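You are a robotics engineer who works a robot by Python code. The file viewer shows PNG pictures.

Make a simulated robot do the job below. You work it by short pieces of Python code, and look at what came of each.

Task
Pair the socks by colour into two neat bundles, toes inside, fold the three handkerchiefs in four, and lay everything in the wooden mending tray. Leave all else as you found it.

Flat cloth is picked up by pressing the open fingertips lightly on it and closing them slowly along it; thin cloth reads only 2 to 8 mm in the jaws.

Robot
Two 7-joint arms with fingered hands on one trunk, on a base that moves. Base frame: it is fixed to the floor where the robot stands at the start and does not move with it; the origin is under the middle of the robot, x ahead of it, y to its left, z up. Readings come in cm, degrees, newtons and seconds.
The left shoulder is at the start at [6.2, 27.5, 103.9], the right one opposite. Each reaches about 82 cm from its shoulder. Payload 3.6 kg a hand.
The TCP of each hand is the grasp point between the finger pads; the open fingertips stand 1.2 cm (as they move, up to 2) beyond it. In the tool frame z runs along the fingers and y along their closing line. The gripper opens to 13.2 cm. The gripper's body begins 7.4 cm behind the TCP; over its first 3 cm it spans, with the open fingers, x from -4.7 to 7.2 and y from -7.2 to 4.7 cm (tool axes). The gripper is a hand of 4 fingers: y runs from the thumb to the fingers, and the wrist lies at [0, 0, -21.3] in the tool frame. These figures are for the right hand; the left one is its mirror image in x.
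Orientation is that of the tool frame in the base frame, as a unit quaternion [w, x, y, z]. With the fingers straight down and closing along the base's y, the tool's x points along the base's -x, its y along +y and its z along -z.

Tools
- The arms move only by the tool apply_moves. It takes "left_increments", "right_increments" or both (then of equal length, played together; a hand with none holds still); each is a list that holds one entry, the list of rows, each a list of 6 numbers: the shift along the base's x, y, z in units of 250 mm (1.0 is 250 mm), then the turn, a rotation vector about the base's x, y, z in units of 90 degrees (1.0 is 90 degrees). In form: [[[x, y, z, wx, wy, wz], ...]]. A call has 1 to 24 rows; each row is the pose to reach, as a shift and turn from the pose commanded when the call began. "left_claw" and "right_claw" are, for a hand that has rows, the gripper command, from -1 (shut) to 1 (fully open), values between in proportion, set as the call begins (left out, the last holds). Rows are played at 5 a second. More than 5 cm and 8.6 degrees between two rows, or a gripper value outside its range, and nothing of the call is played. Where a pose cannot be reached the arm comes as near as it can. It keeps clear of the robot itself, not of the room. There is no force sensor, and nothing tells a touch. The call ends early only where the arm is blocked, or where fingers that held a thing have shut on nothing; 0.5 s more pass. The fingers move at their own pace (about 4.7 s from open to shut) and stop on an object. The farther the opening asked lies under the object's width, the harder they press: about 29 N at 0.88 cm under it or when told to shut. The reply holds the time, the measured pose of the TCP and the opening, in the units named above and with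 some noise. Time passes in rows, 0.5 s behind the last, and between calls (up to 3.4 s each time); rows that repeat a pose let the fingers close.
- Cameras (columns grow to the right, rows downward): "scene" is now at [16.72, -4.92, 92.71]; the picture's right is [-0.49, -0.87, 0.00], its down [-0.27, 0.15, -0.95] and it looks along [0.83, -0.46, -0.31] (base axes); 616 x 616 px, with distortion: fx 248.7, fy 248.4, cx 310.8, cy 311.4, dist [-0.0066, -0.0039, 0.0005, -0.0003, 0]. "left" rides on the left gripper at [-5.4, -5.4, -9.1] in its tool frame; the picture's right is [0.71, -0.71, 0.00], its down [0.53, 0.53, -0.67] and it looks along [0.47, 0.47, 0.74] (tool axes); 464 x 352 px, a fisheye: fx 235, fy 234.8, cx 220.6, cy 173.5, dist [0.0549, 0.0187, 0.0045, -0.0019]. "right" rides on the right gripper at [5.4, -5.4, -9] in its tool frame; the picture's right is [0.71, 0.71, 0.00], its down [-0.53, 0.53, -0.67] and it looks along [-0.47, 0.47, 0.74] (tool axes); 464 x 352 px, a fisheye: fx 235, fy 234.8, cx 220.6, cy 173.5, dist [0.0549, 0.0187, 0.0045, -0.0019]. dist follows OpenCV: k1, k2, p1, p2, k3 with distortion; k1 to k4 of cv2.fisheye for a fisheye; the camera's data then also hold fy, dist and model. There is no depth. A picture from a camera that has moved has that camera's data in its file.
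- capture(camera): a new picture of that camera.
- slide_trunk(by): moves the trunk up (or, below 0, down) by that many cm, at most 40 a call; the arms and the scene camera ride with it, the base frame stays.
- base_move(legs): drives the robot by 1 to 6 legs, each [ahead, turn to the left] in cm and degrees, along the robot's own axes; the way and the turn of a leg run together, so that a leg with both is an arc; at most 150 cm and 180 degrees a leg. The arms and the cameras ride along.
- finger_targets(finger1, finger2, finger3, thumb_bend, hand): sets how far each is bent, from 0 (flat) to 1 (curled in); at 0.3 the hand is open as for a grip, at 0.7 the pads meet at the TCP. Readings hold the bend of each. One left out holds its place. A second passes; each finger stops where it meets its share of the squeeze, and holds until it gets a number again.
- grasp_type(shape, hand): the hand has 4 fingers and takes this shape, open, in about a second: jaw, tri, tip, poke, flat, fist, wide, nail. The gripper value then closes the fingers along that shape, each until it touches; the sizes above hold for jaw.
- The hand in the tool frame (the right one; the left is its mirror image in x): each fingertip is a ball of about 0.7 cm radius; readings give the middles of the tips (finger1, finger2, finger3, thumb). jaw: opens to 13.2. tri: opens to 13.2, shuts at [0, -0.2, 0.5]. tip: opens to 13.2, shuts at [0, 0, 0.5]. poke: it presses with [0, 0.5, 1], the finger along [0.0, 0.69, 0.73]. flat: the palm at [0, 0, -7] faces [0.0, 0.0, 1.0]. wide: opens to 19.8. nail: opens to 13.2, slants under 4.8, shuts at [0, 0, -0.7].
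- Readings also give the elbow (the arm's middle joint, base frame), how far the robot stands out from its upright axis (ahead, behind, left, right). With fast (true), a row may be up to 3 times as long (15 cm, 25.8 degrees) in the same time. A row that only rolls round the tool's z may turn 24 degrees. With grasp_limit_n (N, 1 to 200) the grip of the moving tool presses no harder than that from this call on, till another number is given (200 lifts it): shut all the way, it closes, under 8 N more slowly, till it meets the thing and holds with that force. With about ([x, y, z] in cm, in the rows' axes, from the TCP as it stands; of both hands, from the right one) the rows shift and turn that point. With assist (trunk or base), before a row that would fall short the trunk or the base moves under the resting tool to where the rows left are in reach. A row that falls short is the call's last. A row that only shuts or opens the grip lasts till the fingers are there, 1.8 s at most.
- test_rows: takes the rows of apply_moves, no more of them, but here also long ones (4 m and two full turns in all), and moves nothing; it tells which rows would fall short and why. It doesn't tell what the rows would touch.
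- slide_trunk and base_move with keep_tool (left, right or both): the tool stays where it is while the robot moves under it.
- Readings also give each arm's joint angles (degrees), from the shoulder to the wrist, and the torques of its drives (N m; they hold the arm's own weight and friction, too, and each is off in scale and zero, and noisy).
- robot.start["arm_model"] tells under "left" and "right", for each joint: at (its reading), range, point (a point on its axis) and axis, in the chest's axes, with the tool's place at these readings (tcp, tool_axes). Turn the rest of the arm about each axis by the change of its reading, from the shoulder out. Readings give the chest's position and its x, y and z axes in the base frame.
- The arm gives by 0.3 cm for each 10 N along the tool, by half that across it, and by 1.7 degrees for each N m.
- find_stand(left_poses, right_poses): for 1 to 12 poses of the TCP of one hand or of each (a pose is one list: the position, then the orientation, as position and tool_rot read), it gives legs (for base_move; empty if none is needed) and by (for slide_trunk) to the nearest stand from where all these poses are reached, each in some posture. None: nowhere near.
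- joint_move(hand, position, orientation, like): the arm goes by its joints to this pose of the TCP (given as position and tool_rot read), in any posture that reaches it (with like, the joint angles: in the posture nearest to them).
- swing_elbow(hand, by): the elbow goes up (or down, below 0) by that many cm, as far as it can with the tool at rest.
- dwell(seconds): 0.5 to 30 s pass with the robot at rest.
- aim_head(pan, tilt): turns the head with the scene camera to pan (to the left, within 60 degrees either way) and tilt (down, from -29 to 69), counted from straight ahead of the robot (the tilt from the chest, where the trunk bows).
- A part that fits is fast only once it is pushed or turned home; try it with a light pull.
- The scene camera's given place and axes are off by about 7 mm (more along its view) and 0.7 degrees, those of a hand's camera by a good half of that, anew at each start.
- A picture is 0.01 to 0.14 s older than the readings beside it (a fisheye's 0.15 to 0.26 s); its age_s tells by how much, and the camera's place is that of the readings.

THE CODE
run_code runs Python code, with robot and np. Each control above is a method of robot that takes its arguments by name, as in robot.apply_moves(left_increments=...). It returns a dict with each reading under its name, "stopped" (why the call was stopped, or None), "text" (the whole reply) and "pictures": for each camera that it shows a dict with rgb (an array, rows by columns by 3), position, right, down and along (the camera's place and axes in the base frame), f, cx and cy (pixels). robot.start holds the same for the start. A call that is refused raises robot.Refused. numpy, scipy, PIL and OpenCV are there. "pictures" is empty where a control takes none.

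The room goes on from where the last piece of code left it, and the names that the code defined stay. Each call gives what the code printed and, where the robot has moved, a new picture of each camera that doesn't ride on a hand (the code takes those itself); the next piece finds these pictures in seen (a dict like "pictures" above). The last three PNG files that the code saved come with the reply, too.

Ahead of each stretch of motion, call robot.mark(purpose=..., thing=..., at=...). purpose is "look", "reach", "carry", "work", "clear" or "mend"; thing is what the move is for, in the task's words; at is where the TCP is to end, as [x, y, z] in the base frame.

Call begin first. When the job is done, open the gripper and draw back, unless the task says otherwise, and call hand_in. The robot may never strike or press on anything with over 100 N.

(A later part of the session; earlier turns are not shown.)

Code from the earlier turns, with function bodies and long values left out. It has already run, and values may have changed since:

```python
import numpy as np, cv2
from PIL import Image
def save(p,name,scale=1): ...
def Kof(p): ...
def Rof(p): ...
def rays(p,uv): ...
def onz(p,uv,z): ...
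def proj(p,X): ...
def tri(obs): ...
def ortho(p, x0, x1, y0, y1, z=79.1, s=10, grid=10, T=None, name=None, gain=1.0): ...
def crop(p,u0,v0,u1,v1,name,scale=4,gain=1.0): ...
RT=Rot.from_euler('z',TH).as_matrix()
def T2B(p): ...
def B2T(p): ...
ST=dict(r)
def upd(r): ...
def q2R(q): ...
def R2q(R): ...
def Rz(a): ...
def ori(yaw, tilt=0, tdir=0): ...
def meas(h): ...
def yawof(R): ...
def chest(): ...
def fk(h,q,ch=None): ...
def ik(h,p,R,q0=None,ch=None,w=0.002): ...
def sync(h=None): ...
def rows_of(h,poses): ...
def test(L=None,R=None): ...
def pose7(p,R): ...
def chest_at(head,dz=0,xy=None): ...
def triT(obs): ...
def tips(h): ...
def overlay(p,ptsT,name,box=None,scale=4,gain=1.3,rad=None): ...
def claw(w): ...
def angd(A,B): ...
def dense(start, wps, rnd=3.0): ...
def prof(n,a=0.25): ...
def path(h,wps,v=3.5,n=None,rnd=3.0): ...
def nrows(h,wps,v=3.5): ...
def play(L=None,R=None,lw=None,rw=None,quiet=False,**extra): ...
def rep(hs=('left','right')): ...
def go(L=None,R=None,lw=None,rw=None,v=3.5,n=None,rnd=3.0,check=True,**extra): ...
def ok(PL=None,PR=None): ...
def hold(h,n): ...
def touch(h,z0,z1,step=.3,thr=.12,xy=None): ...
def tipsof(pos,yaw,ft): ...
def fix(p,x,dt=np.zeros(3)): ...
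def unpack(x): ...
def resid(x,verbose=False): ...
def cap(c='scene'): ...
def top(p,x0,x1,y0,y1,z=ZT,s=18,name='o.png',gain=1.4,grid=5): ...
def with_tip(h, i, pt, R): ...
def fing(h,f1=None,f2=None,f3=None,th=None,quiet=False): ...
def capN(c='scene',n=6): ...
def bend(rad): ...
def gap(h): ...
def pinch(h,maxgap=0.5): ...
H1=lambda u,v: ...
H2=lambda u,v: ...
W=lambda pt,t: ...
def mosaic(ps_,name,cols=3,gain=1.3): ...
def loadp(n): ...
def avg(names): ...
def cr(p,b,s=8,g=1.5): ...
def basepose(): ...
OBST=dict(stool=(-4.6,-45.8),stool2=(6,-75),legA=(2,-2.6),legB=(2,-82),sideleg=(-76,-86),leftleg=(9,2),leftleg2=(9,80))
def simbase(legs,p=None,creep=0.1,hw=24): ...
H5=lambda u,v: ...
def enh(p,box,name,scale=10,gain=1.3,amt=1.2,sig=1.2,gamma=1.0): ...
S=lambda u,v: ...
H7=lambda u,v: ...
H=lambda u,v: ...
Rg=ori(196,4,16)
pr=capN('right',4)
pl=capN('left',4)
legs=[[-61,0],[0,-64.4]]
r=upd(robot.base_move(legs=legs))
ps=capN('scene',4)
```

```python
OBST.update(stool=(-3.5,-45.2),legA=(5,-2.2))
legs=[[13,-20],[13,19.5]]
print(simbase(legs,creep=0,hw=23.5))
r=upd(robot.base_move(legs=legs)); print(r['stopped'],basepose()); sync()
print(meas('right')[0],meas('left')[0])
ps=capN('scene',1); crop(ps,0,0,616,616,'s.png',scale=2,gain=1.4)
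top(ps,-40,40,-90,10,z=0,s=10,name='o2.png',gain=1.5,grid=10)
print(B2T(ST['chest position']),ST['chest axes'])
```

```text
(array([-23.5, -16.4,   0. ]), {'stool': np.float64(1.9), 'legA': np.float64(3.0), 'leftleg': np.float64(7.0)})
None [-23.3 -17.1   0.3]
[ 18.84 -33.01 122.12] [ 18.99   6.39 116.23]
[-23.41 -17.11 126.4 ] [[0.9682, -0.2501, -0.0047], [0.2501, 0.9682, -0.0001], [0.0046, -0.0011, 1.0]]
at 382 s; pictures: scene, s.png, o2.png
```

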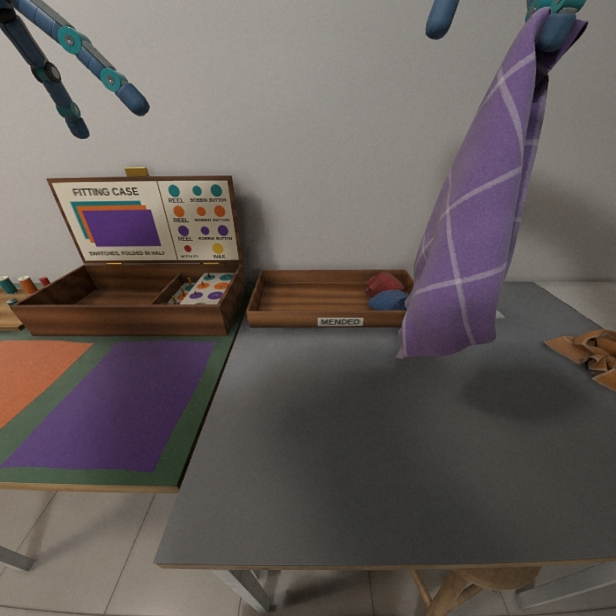

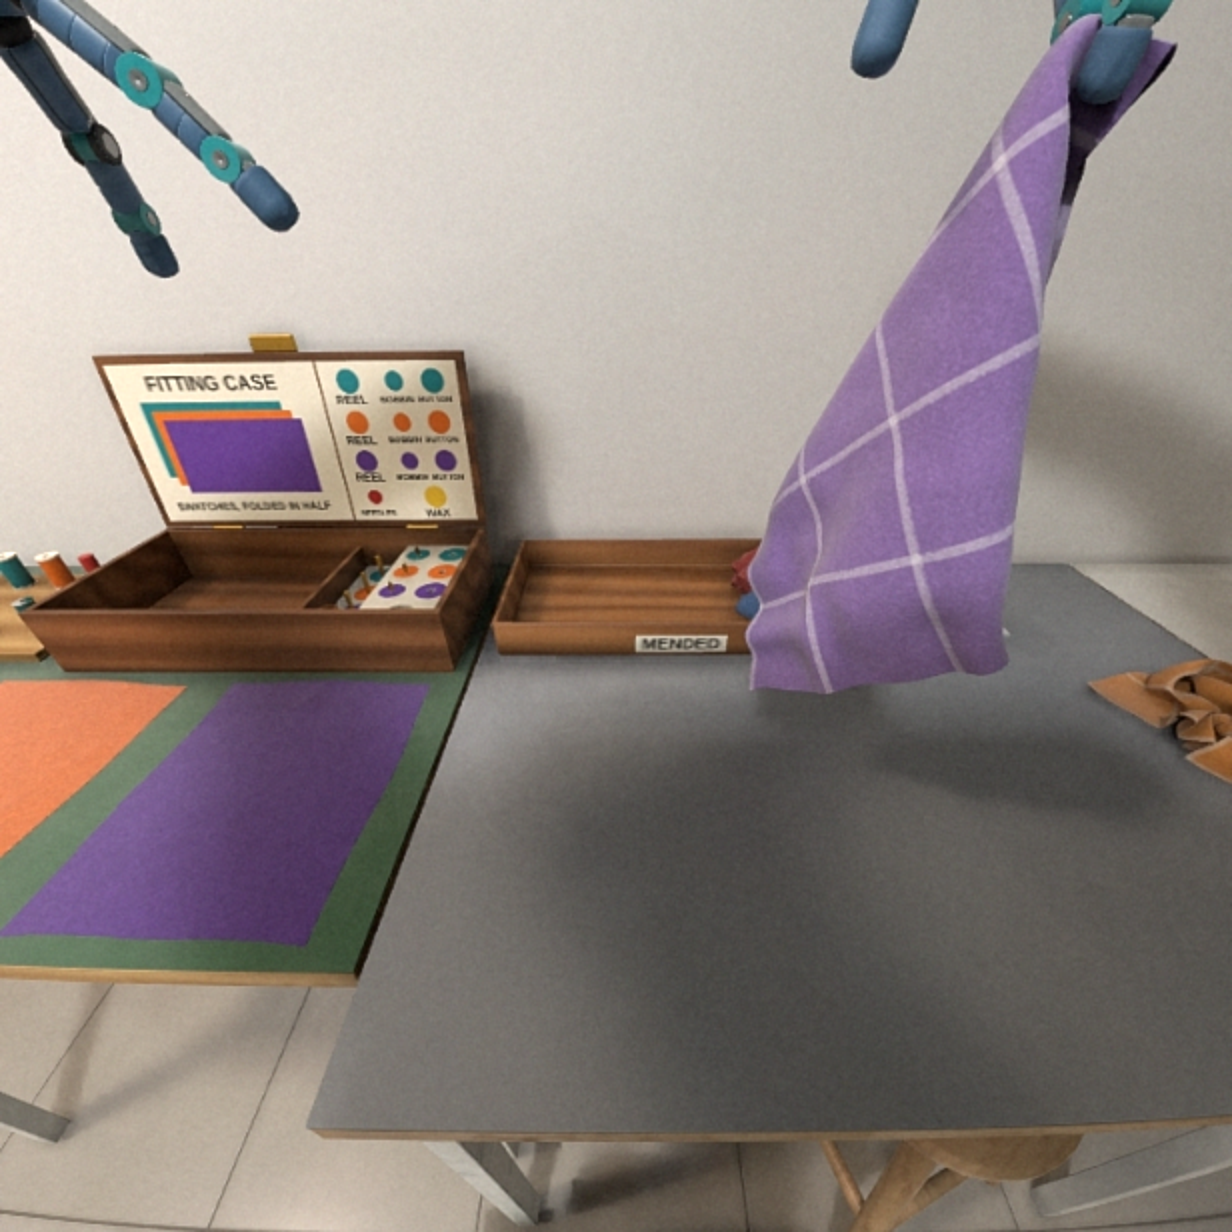

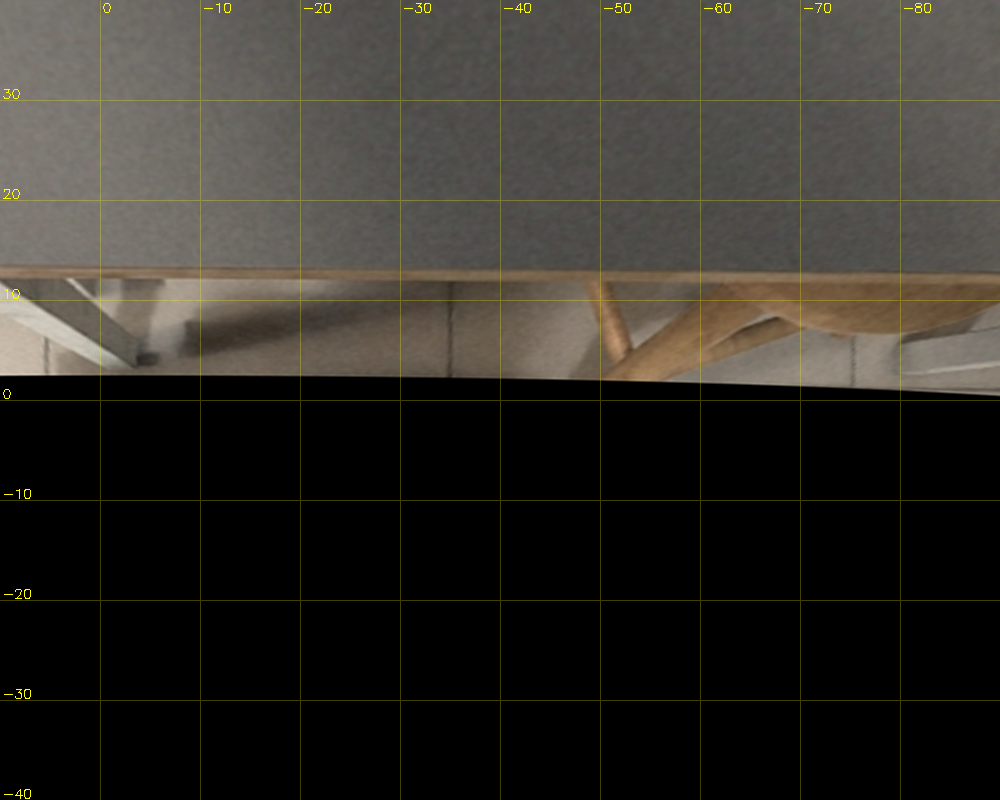

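```python
P3=[cap('scene') for i in range(3)]
Image.fromarray(np.hstack([cv2.resize(np.clip(p['rgb'][0:400,340:616]*1.5,0,255).astype(np.uint8),None,fx=1.7,fy=1.7,interpolation=cv2.INTER_CUBIC) for p in P3])).save('s.png')
ps=P3[-1]
pr=cap('right'); enh(pr,(60,0,400,300),'r.png',scale=3,gain=1.4,amt=0.3)
pl=cap('left'); enh(pl,(0,0,464,352),'l.png',scale=2,gain=1.4,amt=0.3)
print(B2T(ps['position']),B2T(pr['position']),B2T(pl['position']))
```

```text
[ -5.13 -16.79 115.22] [ 24.02 -38.48 131.17] [ 24.72  12.67 125.61]
at 387 s; pictures: s.png, r.png, l.png
```

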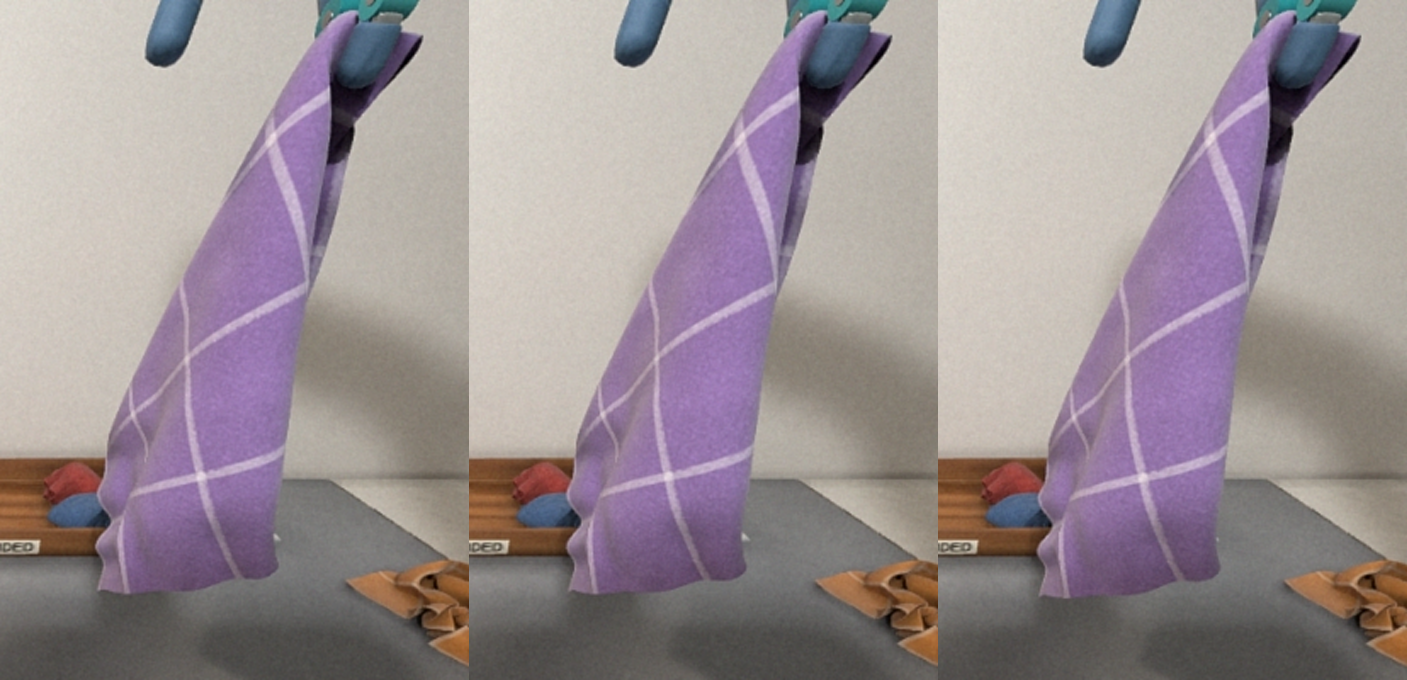

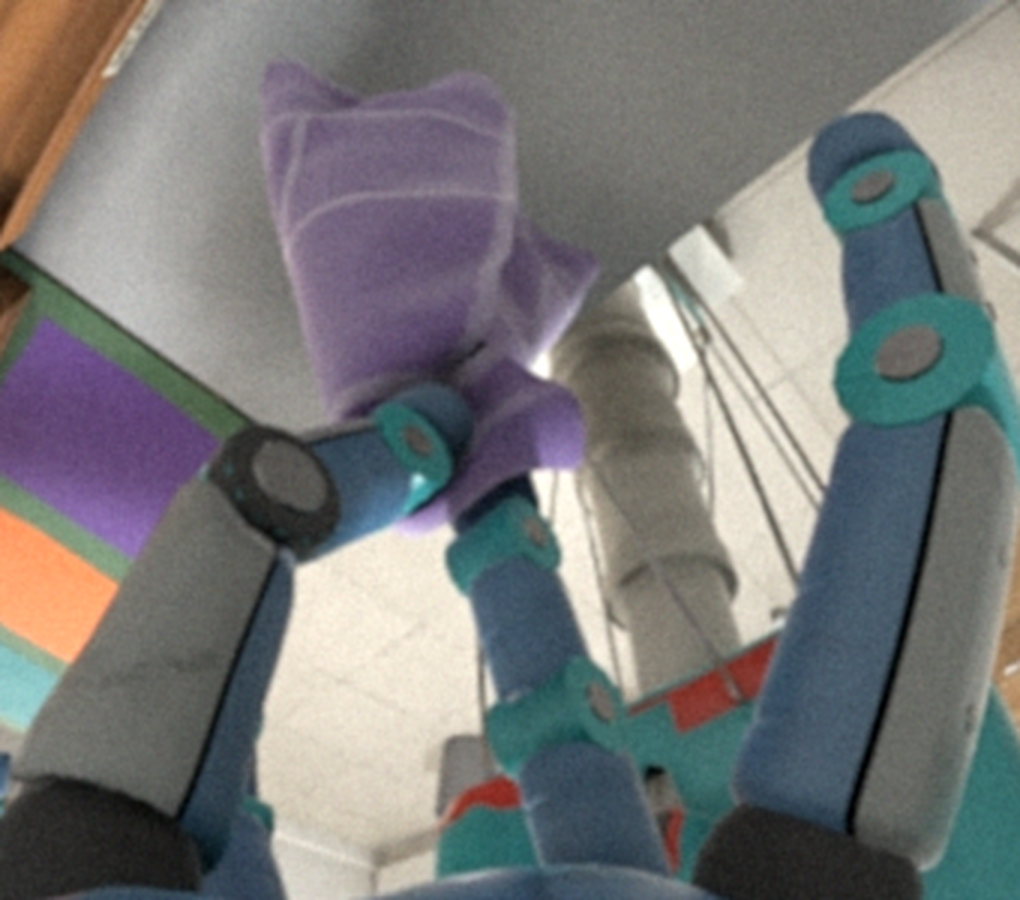

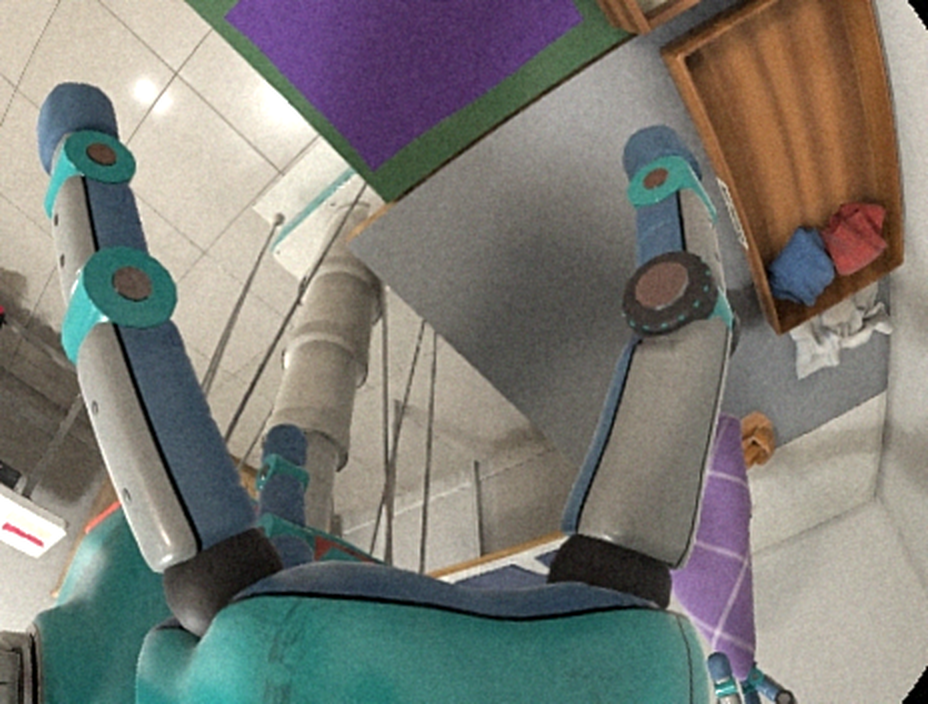

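```python
ps=cap('scene'); pr=cap('right'); pl=cap('left')
enh(pr,(120,0,300,180),'r.png',scale=6,gain=1.6,amt=0.3)
enh(pl,(320,195,400,352),'l.png',scale=7,gain=1.5,amt=0.3)
enh(ps,(380,0,616,380),'s.png',scale=3,gain=1.6,amt=0.3)
H=lambda u,v:(u/3+60-.5,v/3-.5)
for nm,uv in [('fold far-left',H(275,65)),('dip',H(355,98)),('B?',H(480,75)),('B2',H(512,120)),('line2',H(512,190)),('line3',H(490,280)),('D',H(597,265))]:
    print(nm,[np.round(B2T(onz(pr,np.array([uv]),z))[0],1).tolist() for z in (92,98,104)])
```

```text
fold far-left [[29.0, -28.5, 92.0], [28.2, -30.0, 98.0], [27.4, -31.5, 104.0]]
dip [[24.6, -29.9, 92.0], [24.5, -31.2, 98.0], [24.4, -32.5, 104.0]]
B? [[20.7, -35.3, 92.0], [21.2, -35.7, 98.0], [21.7, -36.2, 104.0]]
B2 [[17.9, -34.8, 92.0], [18.8, -35.3, 98.0], [19.8, -35.9, 104.0]]
line2 [[15.1, -32.0, 92.0], [16.4, -33.0, 98.0], [17.8, -34.0, 104.0]]
line3 [[12.0, -27.4, 92.0], [13.9, -29.1, 98.0], [15.7, -30.8, 104.0]]
D [[8.4, -32.5, 92.0], [10.8, -33.4, 98.0], [13.2, -34.3, 104.0]]
at 387 s; pictures: r.png, l.png, s.png
```

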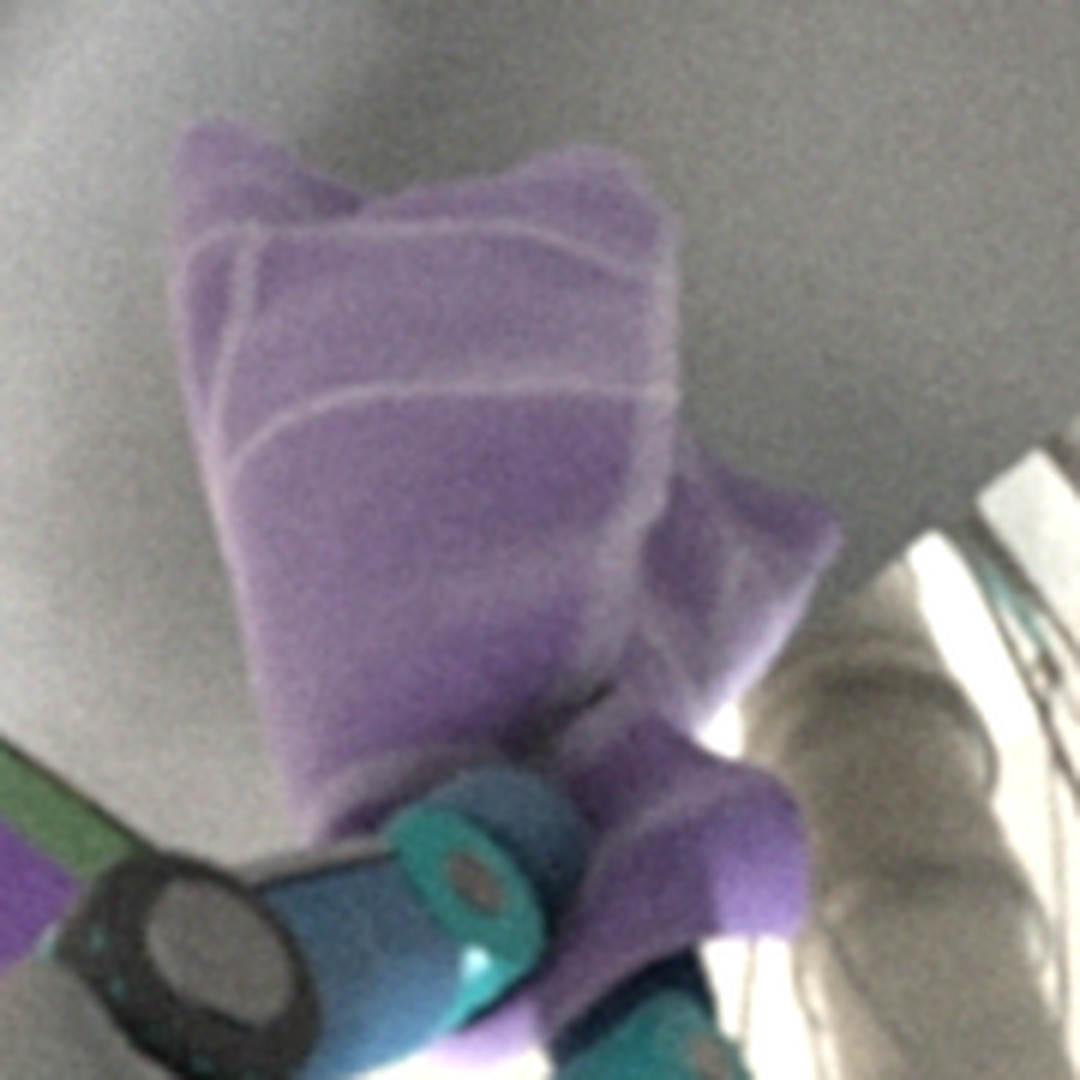

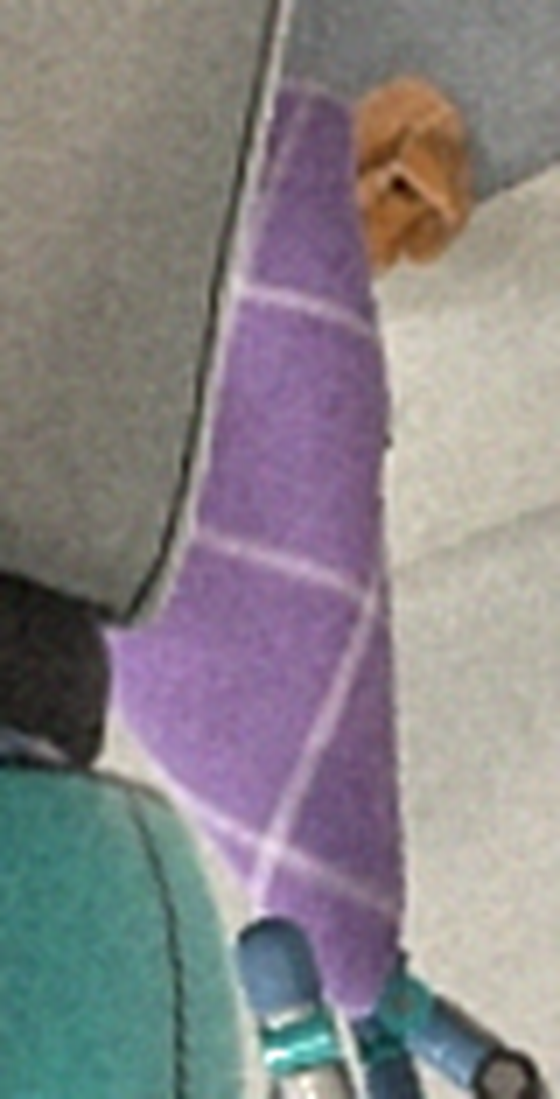

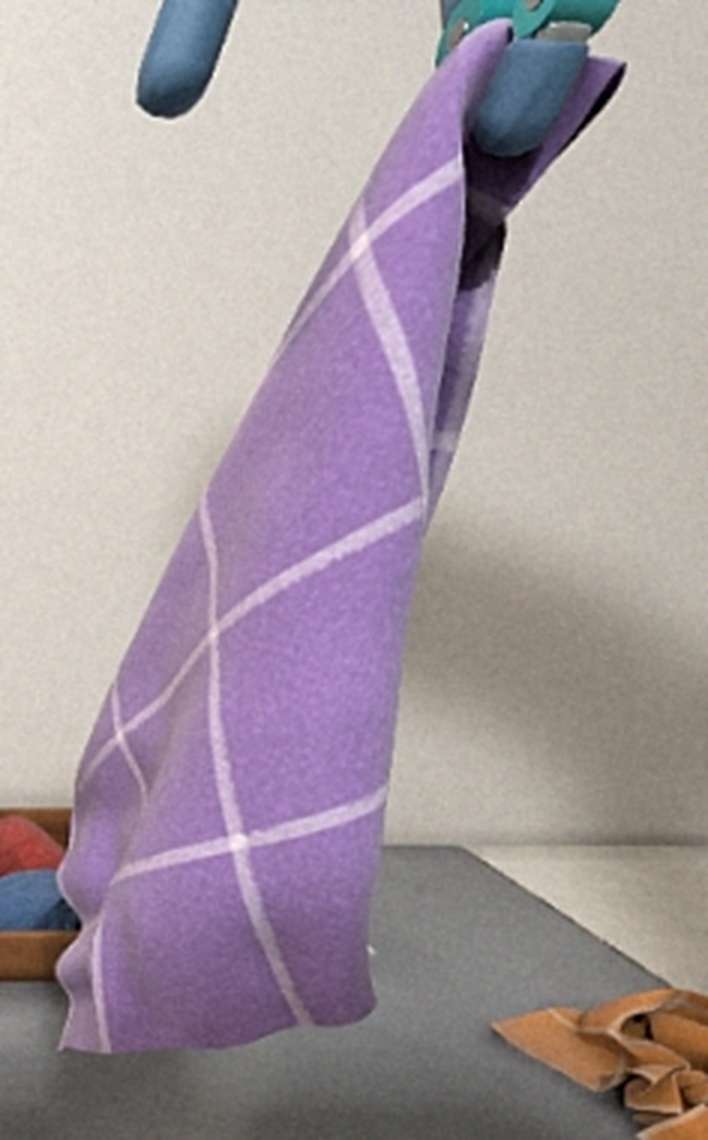

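```python
sync()
Rl=ori(125,75,-55)
wl=[([14,0,106],ori(110,40,-55)),([12,-8,98],Rl)]; wr=[([23,-21,121],ori(35))]
PL=path('left',wl,n=16); PR=path('right',wr,n=16)
print(test(PL,PR))
print(test(path('left',wl+[([22,-22,96],Rl)],n=20),path('right',wr,n=16)+[wr[0]]*4))
print([ (j['range']) for j in robot.start['arm_model']['left']['joints']] if 'joints' in robot.start['arm_model']['left'] else robot.start['arm_model']['left'])
```

```text
every row is in reach
left fingertips at the last pose, as now bent (base frame): [[53.7, -0.1, 88.9], [48.2, -6.4, 97.8], [55.5, -4.9, 107.5], [61.9, -1.3, 97.8]]
right fingertips at the last pose, as now bent (base frame): [[55.2, -21.4, 120.5], [62.1, -18.4, 120.0], [69.4, -16.1, 120.5], [62.5, -19.4, 120.2]]
every row is in reach
left fingertips at the last pose, as now bent (base frame): [[59.8, -16.2, 86.9], [54.4, -22.4, 95.8], [61.6, -21.0, 105.5], [68.1, -17.4, 95.8]]
right fingertips at the last pose, as now bent (base frame): [[55.2, -21.4, 120.5], [62.1, -18.4, 120.0], [69.4, -16.1, 120.5], [62.5, -19.4, 120.2]]
{'at': [109.46, 26.57, -68.85, 86.67, -74.68, 96.75, -5.37], 'range': [[-66.0, 170.0], [-23.0, 147.0], [-147.0, 147.0], [2.0, 144.0], [-164.0, 164.0], [-115.0, 115.0], [-172.0, 172.0]], 'point': [[1.9, 21.46, 0.14], [3.8, 27.47, 2.7], [12.5, 28.02, 6.1], [32.88, 26.4, 14.32], [36.3, 17.63, 16.49], [37.81, -1.75, 18.89], [38.35, -1.73, 13.42]], 'axis': [[0.0002, -0.9554, -0.2955], [-0.3339, -0.2786, 0.9005], [-0.93, -0.0587, -0.3629], [0.3669, -0.086, -0.9263], [-0.0771, 0.9895, -0.1225], [0.9911, 0.0895, 0.099], [-0.0991, -0.0033, 0.9951]], 'slides': [False, False, False, False, False, False, False], 'tcp': [39.92, -1.68, -2.3], 'tool_axes': [[-0.9951, 0.004, -0.0991], [0.0037, 1.0, 0.0037], [0.0991, 0.0033, -0.9951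]]}
at 387 s; pictures: scene
```

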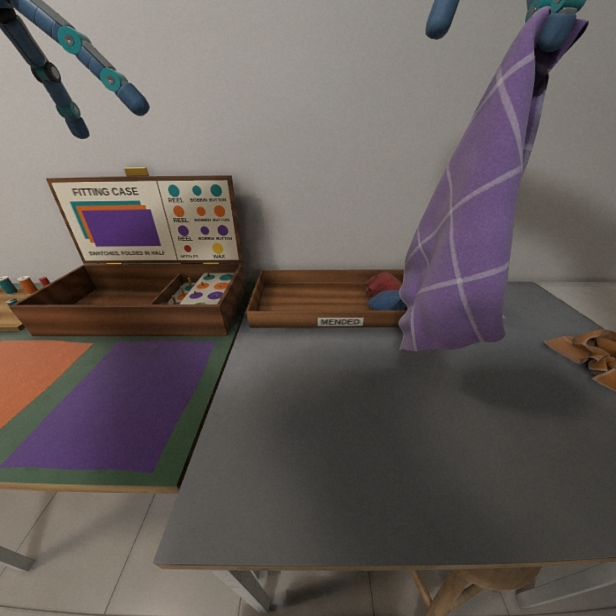

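```python
Rl=ori(135,72,-45)
wl=[([14,2,106],ori(115,38,-45)),([11,-5,98],Rl)]; wr=[([24,-22,121],ori(12))]
robot.mark(purpose='reach',thing='lilac handkerchief',at=list(T2B([21,-21,97])))
r=go(L=wl,R=wr,lw=3.6,n=20)
for i in range(2): ps=cap('scene')
pr=cap('right'); pl=cap('left')
crop(ps,0,0,616,616,'s.png',scale=2,gain=1.5)
enh(pr,(60,0,400,300),'r.png',scale=3,gain=1.5,amt=0.3)
enh(pl,(0,0,464,352),'l.png',scale=2,gain=1.4,amt=0.3)
```

```text
t=391.6 left p=[11.02 -4.95 98.02] err=[0.02 0.05 0.02] aerr=0.2 yaw=135 w=3.56 bend=[0.05, 0.59, 0.06, 0.59] tips=[0.02, 2.39, 0.54],[0.06, -2.49, 0.48]
     q=[-5.9, 42.6, -36.5, 134.8, -163.0, 28.5, 102.8] tq=[1.45, 4.71, 3.19, 5.16, -0.05, -0.91, 0.04]
t=391.6 right p=[ 24.03 -22.01 120.89] err=[ 0.03 -0.01 -0.11] aerr=0.2 yaw=12 w=0.0 bend=[0.28, 0.67, 0.27, 0.7] tips=[0.04, 0.36, 0.94],[0.05, -0.69, 0.76]
     q=[114.3, 33.7, -90.4, 76.8, -60.9, 86.0, 141.3] tq=[11.63, 4.62, 4.65, -2.13, 0.02, 0.09, -0.03]
at 393 s; pictures: scene, s.png, r.png, l.png
```

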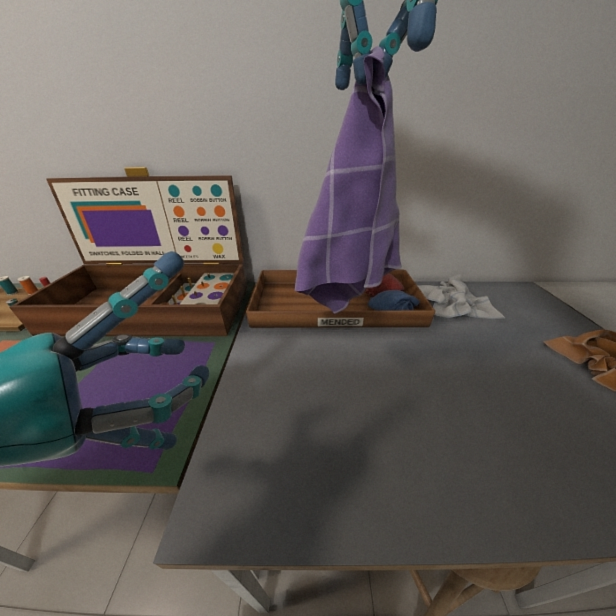

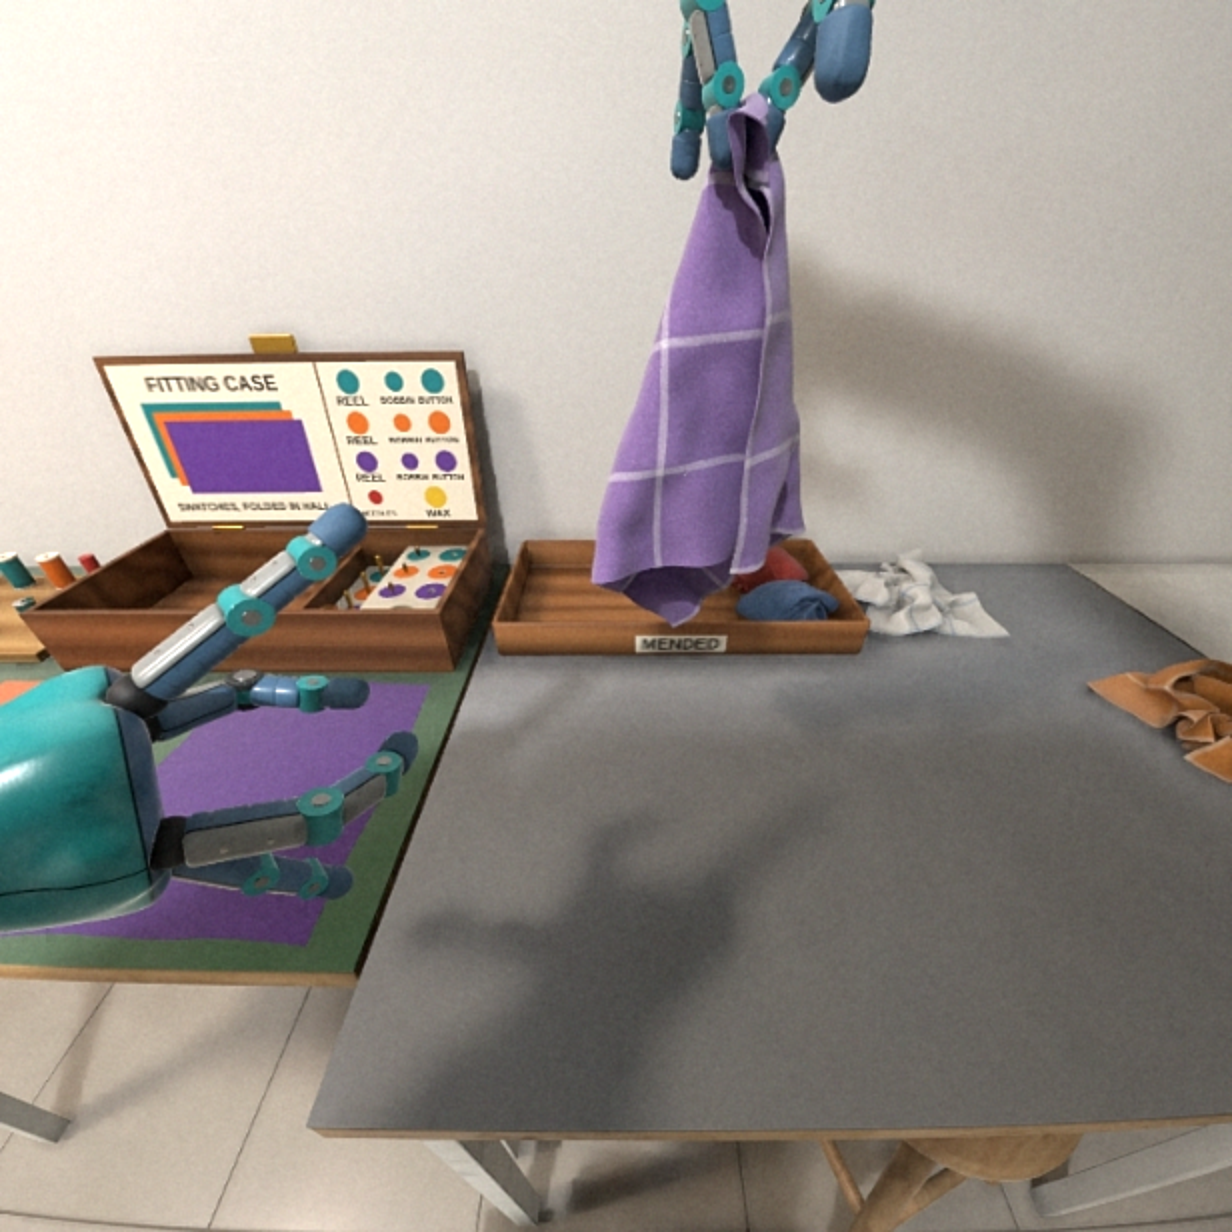

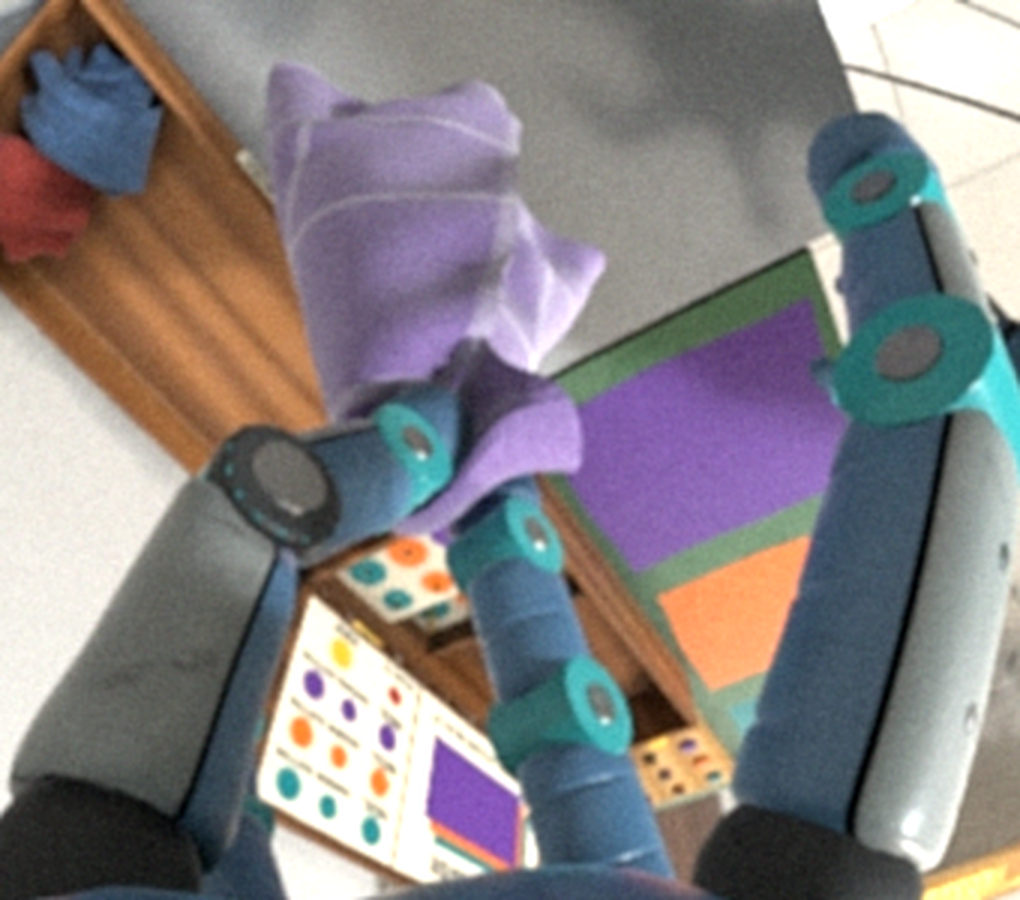

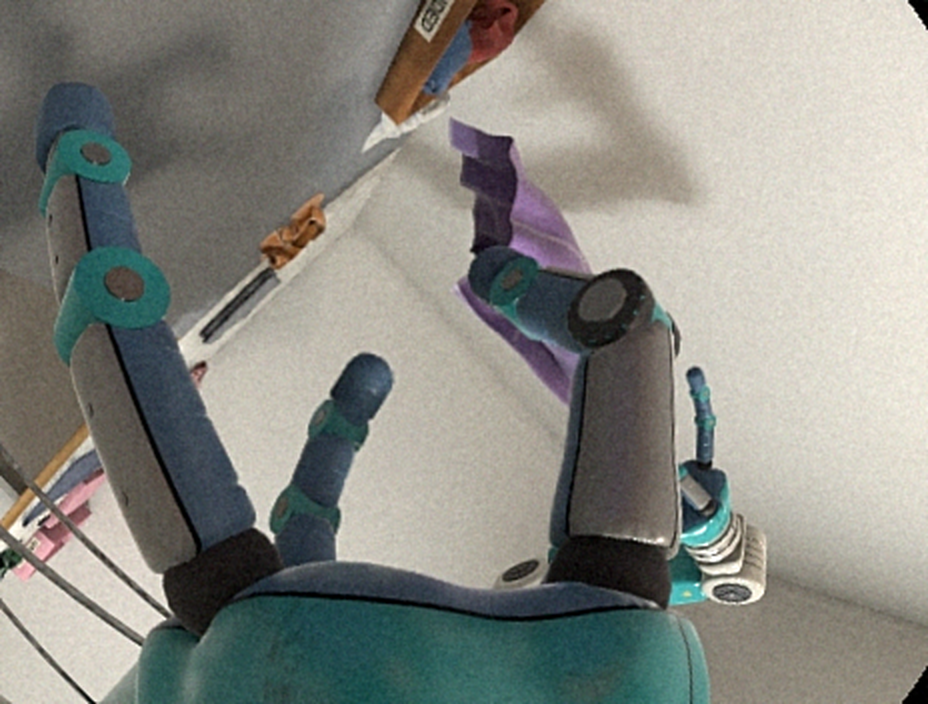

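```python
ps=cap('scene'); pr=cap('right'); pl=cap('left')
enh(ps,(285,140,425,325),'s.png',scale=6,gain=1.7,amt=0.4)
enh(pr,(135,10,275,140),'r.png',scale=7,gain=1.5,amt=0.3)
enh(pl,(205,45,325,215),'l.png',scale=6,gain=1.5,amt=0.3)
```

```text
at 393 s; pictures: s.png, r.png, l.png
```

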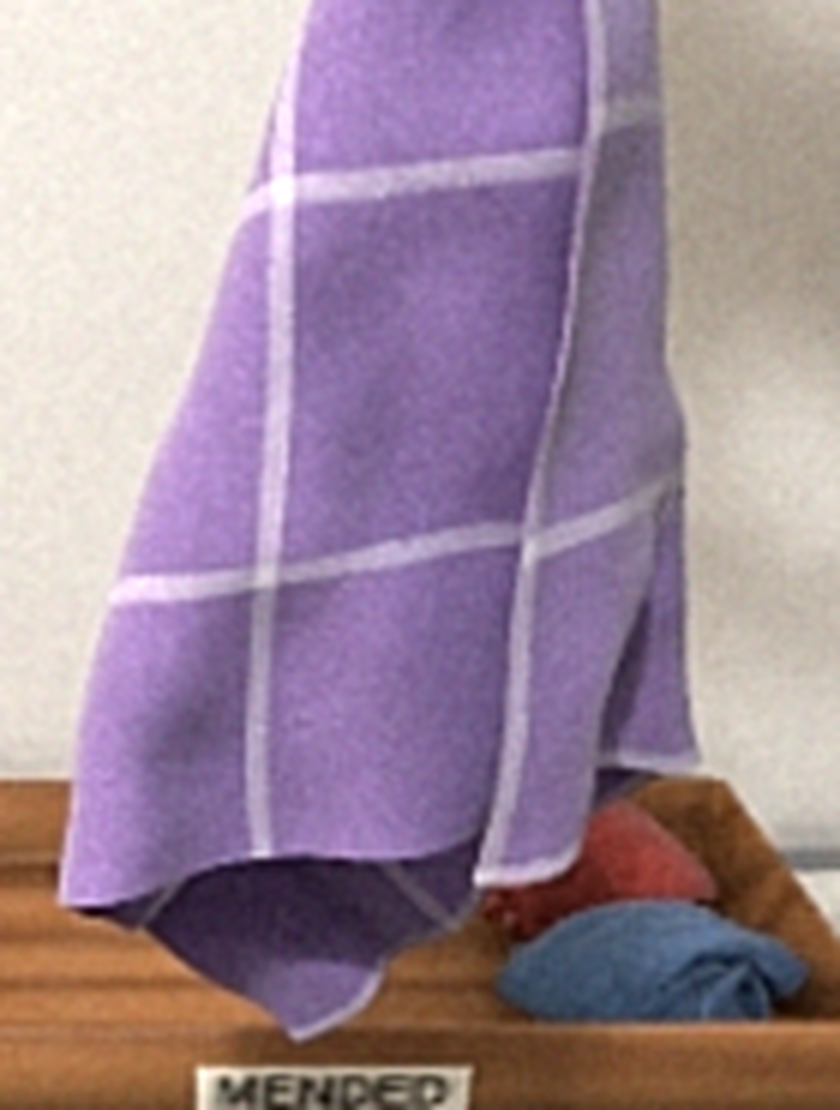

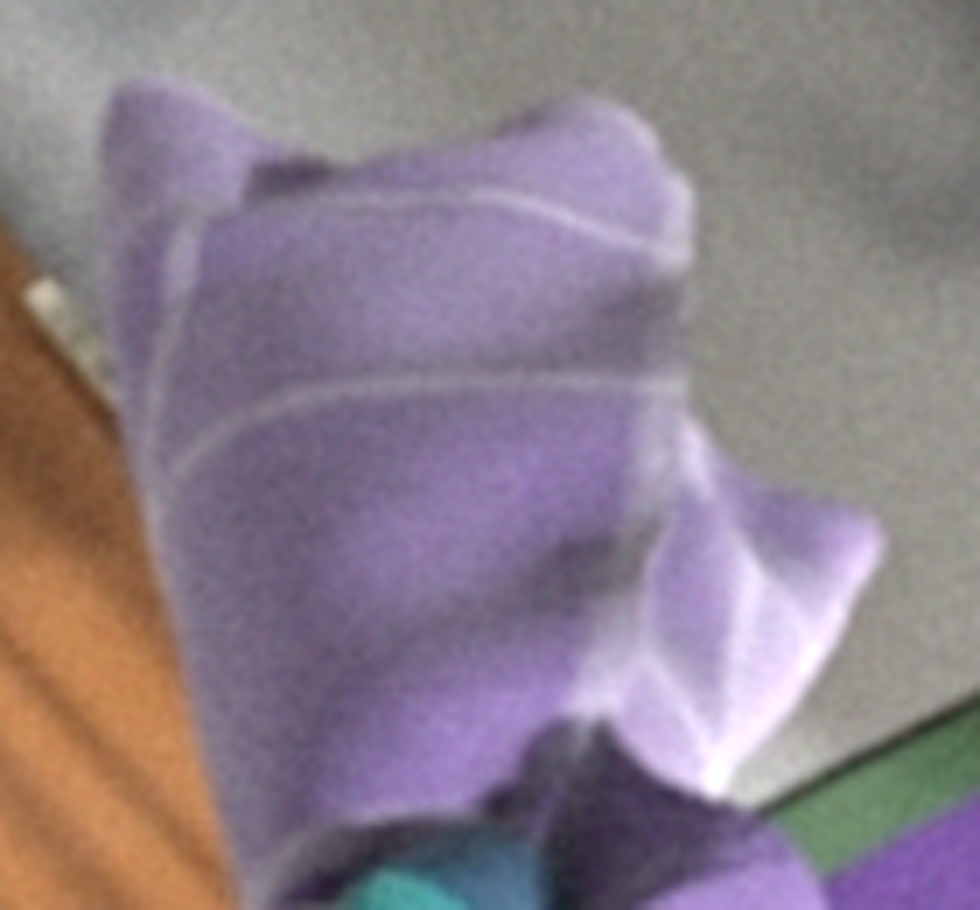

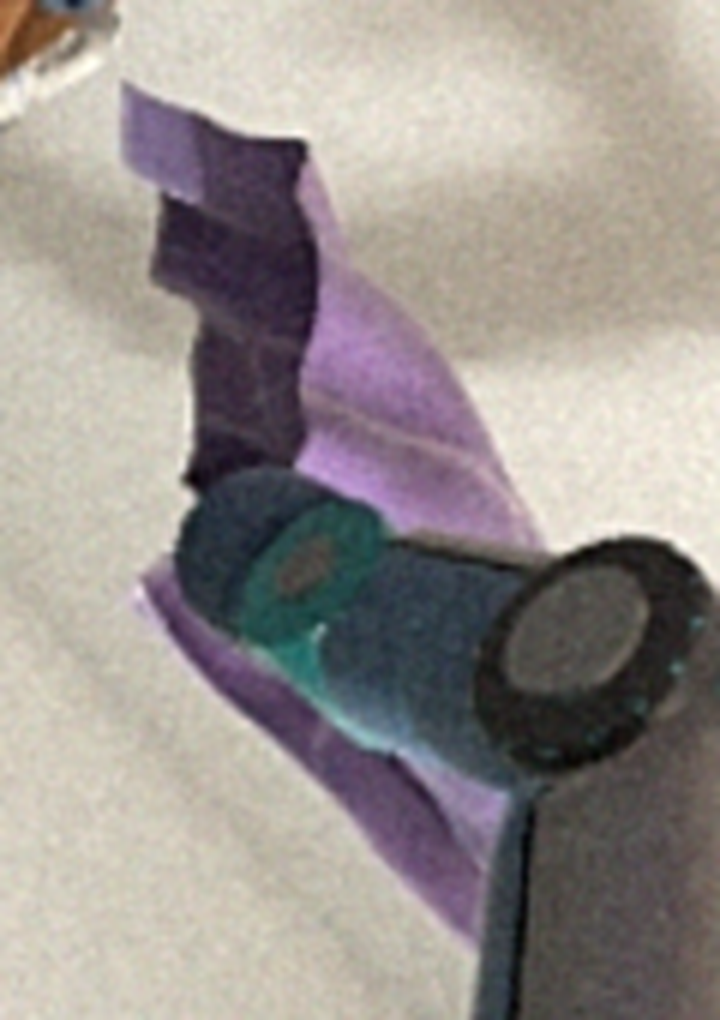

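```python
S=lambda u,v:(u/6+285-.5,v/6+140-.5); H=lambda u,v:(u/7+135-.5,v/7+10-.5); Lq=lambda u,v:(u/6+205-.5,v/6+45-.5)
for nm,obs in [('B',[(ps,S(475,886)),(pr,H(690,185)),(pl,Lq(135,598))]),('B(s,l)',[(ps,S(475,886)),(pl,Lq(135,598))]),('B curl',[(ps,S(578,868)),(pr,H(600,100))]),('line1',[(ps,S(524,548)),(pr,H(692,255)),(pl,Lq(305,770))]),('line2',[(ps,S(590,122)),(pr,H(685,385))]),
  ('Dfold',[(ps,S(60,905)),(pr,H(880,530))]),('Dline bottom',[(ps,S(262,853)),(pr,H(690,415))]),('Dcross',[(ps,S(265,582)),(pr,H(750,570))]),('right fold',[(ps,S(700,765)),(pr,H(125,82))]),('C',[(ps,S(298,1040)),(pl,Lq(122,80))])]:
    print(nm,triT(obs))
```

```text
B (array([ 20.8 , -23.28, 100.56]), array([0.1 , 0.39, 0.44]))
B(s,l) (array([ 20.38, -23.15, 100.63]), array([0.16, 0.16]))
B curl (array([ 21.65, -25.33, 100.53]), array([0.11, 0.11]))
line1 (array([ 21.18, -23.5 , 106.9 ]), array([0.29, 0.24, 0.47]))
line2 (array([ 21.72, -23.63, 113.58]), array([0.01, 0.01]))
Dfold (array([ 21.59, -15.13,  99.58]), array([0.32, 0.32]))
Dline bottom (array([ 23.49, -19.28,  99.83]), array([0.16, 0.16]))
Dcross (array([ 23.18, -18.78, 106.  ]), array([0.19, 0.19]))
right fold (array([ 28.24, -30.13,  99.7 ]), array([0.02, 0.02]))
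C (array([ 28.02, -20.76,  91.44]), array([0.23, 0.23]))
at 393 s; pictures: none, as the robot has not moved
```

```python
def u(az,el=0): return np.array([np.cos(np.radians(az))*np.cos(np.radians(el)),np.sin(np.radians(az))*np.cos(np.radians(el)),np.sin(np.radians(el))])
G=np.array([21.6,-24.9,102.4])
for az,t in [(145,98),(145,90),(135,98),(155,98)]:
    Rl=ori(az,t,az-180)
    wl=[(G+9*u(az)+[0,0,-1],Rl),(G,Rl)]
    print(az,t,test(path('left',wl,n=16),None).split('\n')[:2])
    q,e,a=ik('left',T2B(G),RT@Rl if True else Rl); print(np.round(q),round(e,2),round(a,1), np.round(B2T(fk('left',q)[2]),0).tolist()[3::2])
```

```text
145 98 ["left hand would fall short: row 14, 15, 16 (row 14: the arm would meet the robot's body; short by 1.4 cm and 0.0 degrees; another posture of the arm reaches the last pose; with assist the robot looks for a place from which the rows are in reach)", 'left fingertips at the last pose, as now bent (base frame): [[60.2, -22.4, 92.6], [58.4, -24.1, 102.4], [58.6, -20.5, 111.7], [62.2, -20.9, 102.4]]']
[  72.    2.  -73.   11. -144.  -31.  132.] 11.1 8.7 [[-34.0, -14.0, 116.0], [-7.0, -14.0, 106.0]]
145 90 ["left hand would fall short: row 11, 12, 13, 14, 15, 16 (row 11: the arm would meet the robot's body; short by 1.8 cm and 0.0 degrees; another posture of the arm reaches the last pose; with assist the robot looks for a place from which the rows are in reach)", 'left fingertips at the last pose, as now bent (base frame): [[59.3, -21.4, 92.7], [58.4, -24.1, 102.4], [59.4, -21.5, 111.9], [62.2, -20.9, 102.4]]']
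[  74.    2.  -83.   11. -142.  -26.  140.] 10.39 7.3 [[-34.0, -14.0, 117.0], [-7.0, -14.0, 107.0]]
135 98 ['every row is in reach', 'left fingertips at the last pose, as now bent (base frame): [[60.1, -22.5, 92.6], [58.1, -23.8, 102.4], [58.9, -20.3, 111.7], [62.3, -21.3, 102.4]]']
[  74.    4.  -93.   11. -132.  -38.  140.] 12.34 11.2 [[-34.0, -13.0, 117.0], [-7.0, -13.0, 106.0]]
155 98 ["left hand would fall short: row 9, 10, 11, 12, 13, 14, 15, 16 (row 9: the arm would meet the robot's body; short by 1.3 cm and 3.0 degrees; another posture of the arm reaches the last pose; with assist the robot looks for a place from which the rows are in reach)", 'left fingertips at the last pose, as now bent (base frame): [[60.2, -22.4, 92.6], [58.8, -24.3, 102.4], [58.3, -20.8, 111.7], [61.9, -20.5, 102.4]]']
[  71.   -1.  -63.   11. -138.  -25.  117.] 10.17 6.8 [[-34.0, -15.0, 116.0], [-8.0, -17.0, 105.0]]
at 393 s; pictures: scene
```

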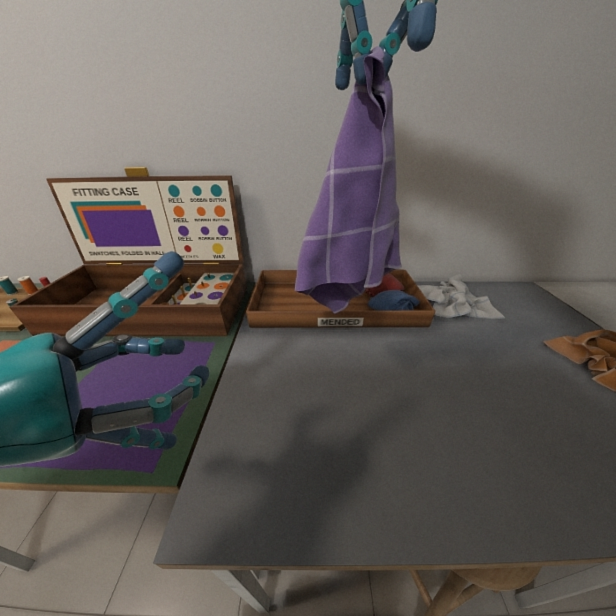

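```python
az=139; Rl=ori(az,97,az-180)
print(test(path('left',[(G+9*u(az)+[0,0,-1],Rl),(G,Rl)],n=16),None).split('\n')[0])
r=go(L=[(G+11*u(az)+[0,0,-1.3],Rl),(G+5.5*u(az)+[0,0,-.5],Rl)],v=3)
for i in range(2): ps=cap('scene')
pr=cap('right'); pl=cap('left')
enh(ps,(225,140,425,345),'s.png',scale=5,gain=1.7,amt=0.4)
enh(pr,(135,0,335,150),'r.png',scale=5,gain=1.5,amt=0.3)
overlay(pl,np.array([[20.7,-23.2,100.6],G]),'l.png',box=(130,40,350,260),scale=5,gain=1.5)
```

```text
every row is in reach
t=395.0 left p=[ 17.52 -21.36 101.89] err=[ 0.07 -0.07 -0.01] aerr=0.1 yaw=139 w=3.56 bend=[0.05, 0.59, 0.06, 0.59] tips=[0.02, 2.39, 0.54],[0.06, -2.49, 0.48]
     q=[-4.3, 0.0, -37.9, 107.7, -146.3, 8.8, 54.6] tq=[3.18, -4.0, 0.26, 5.68, -0.11, -0.62, 0.07]
at 395 s; pictures: scene, s.png, r.png, l.png
```

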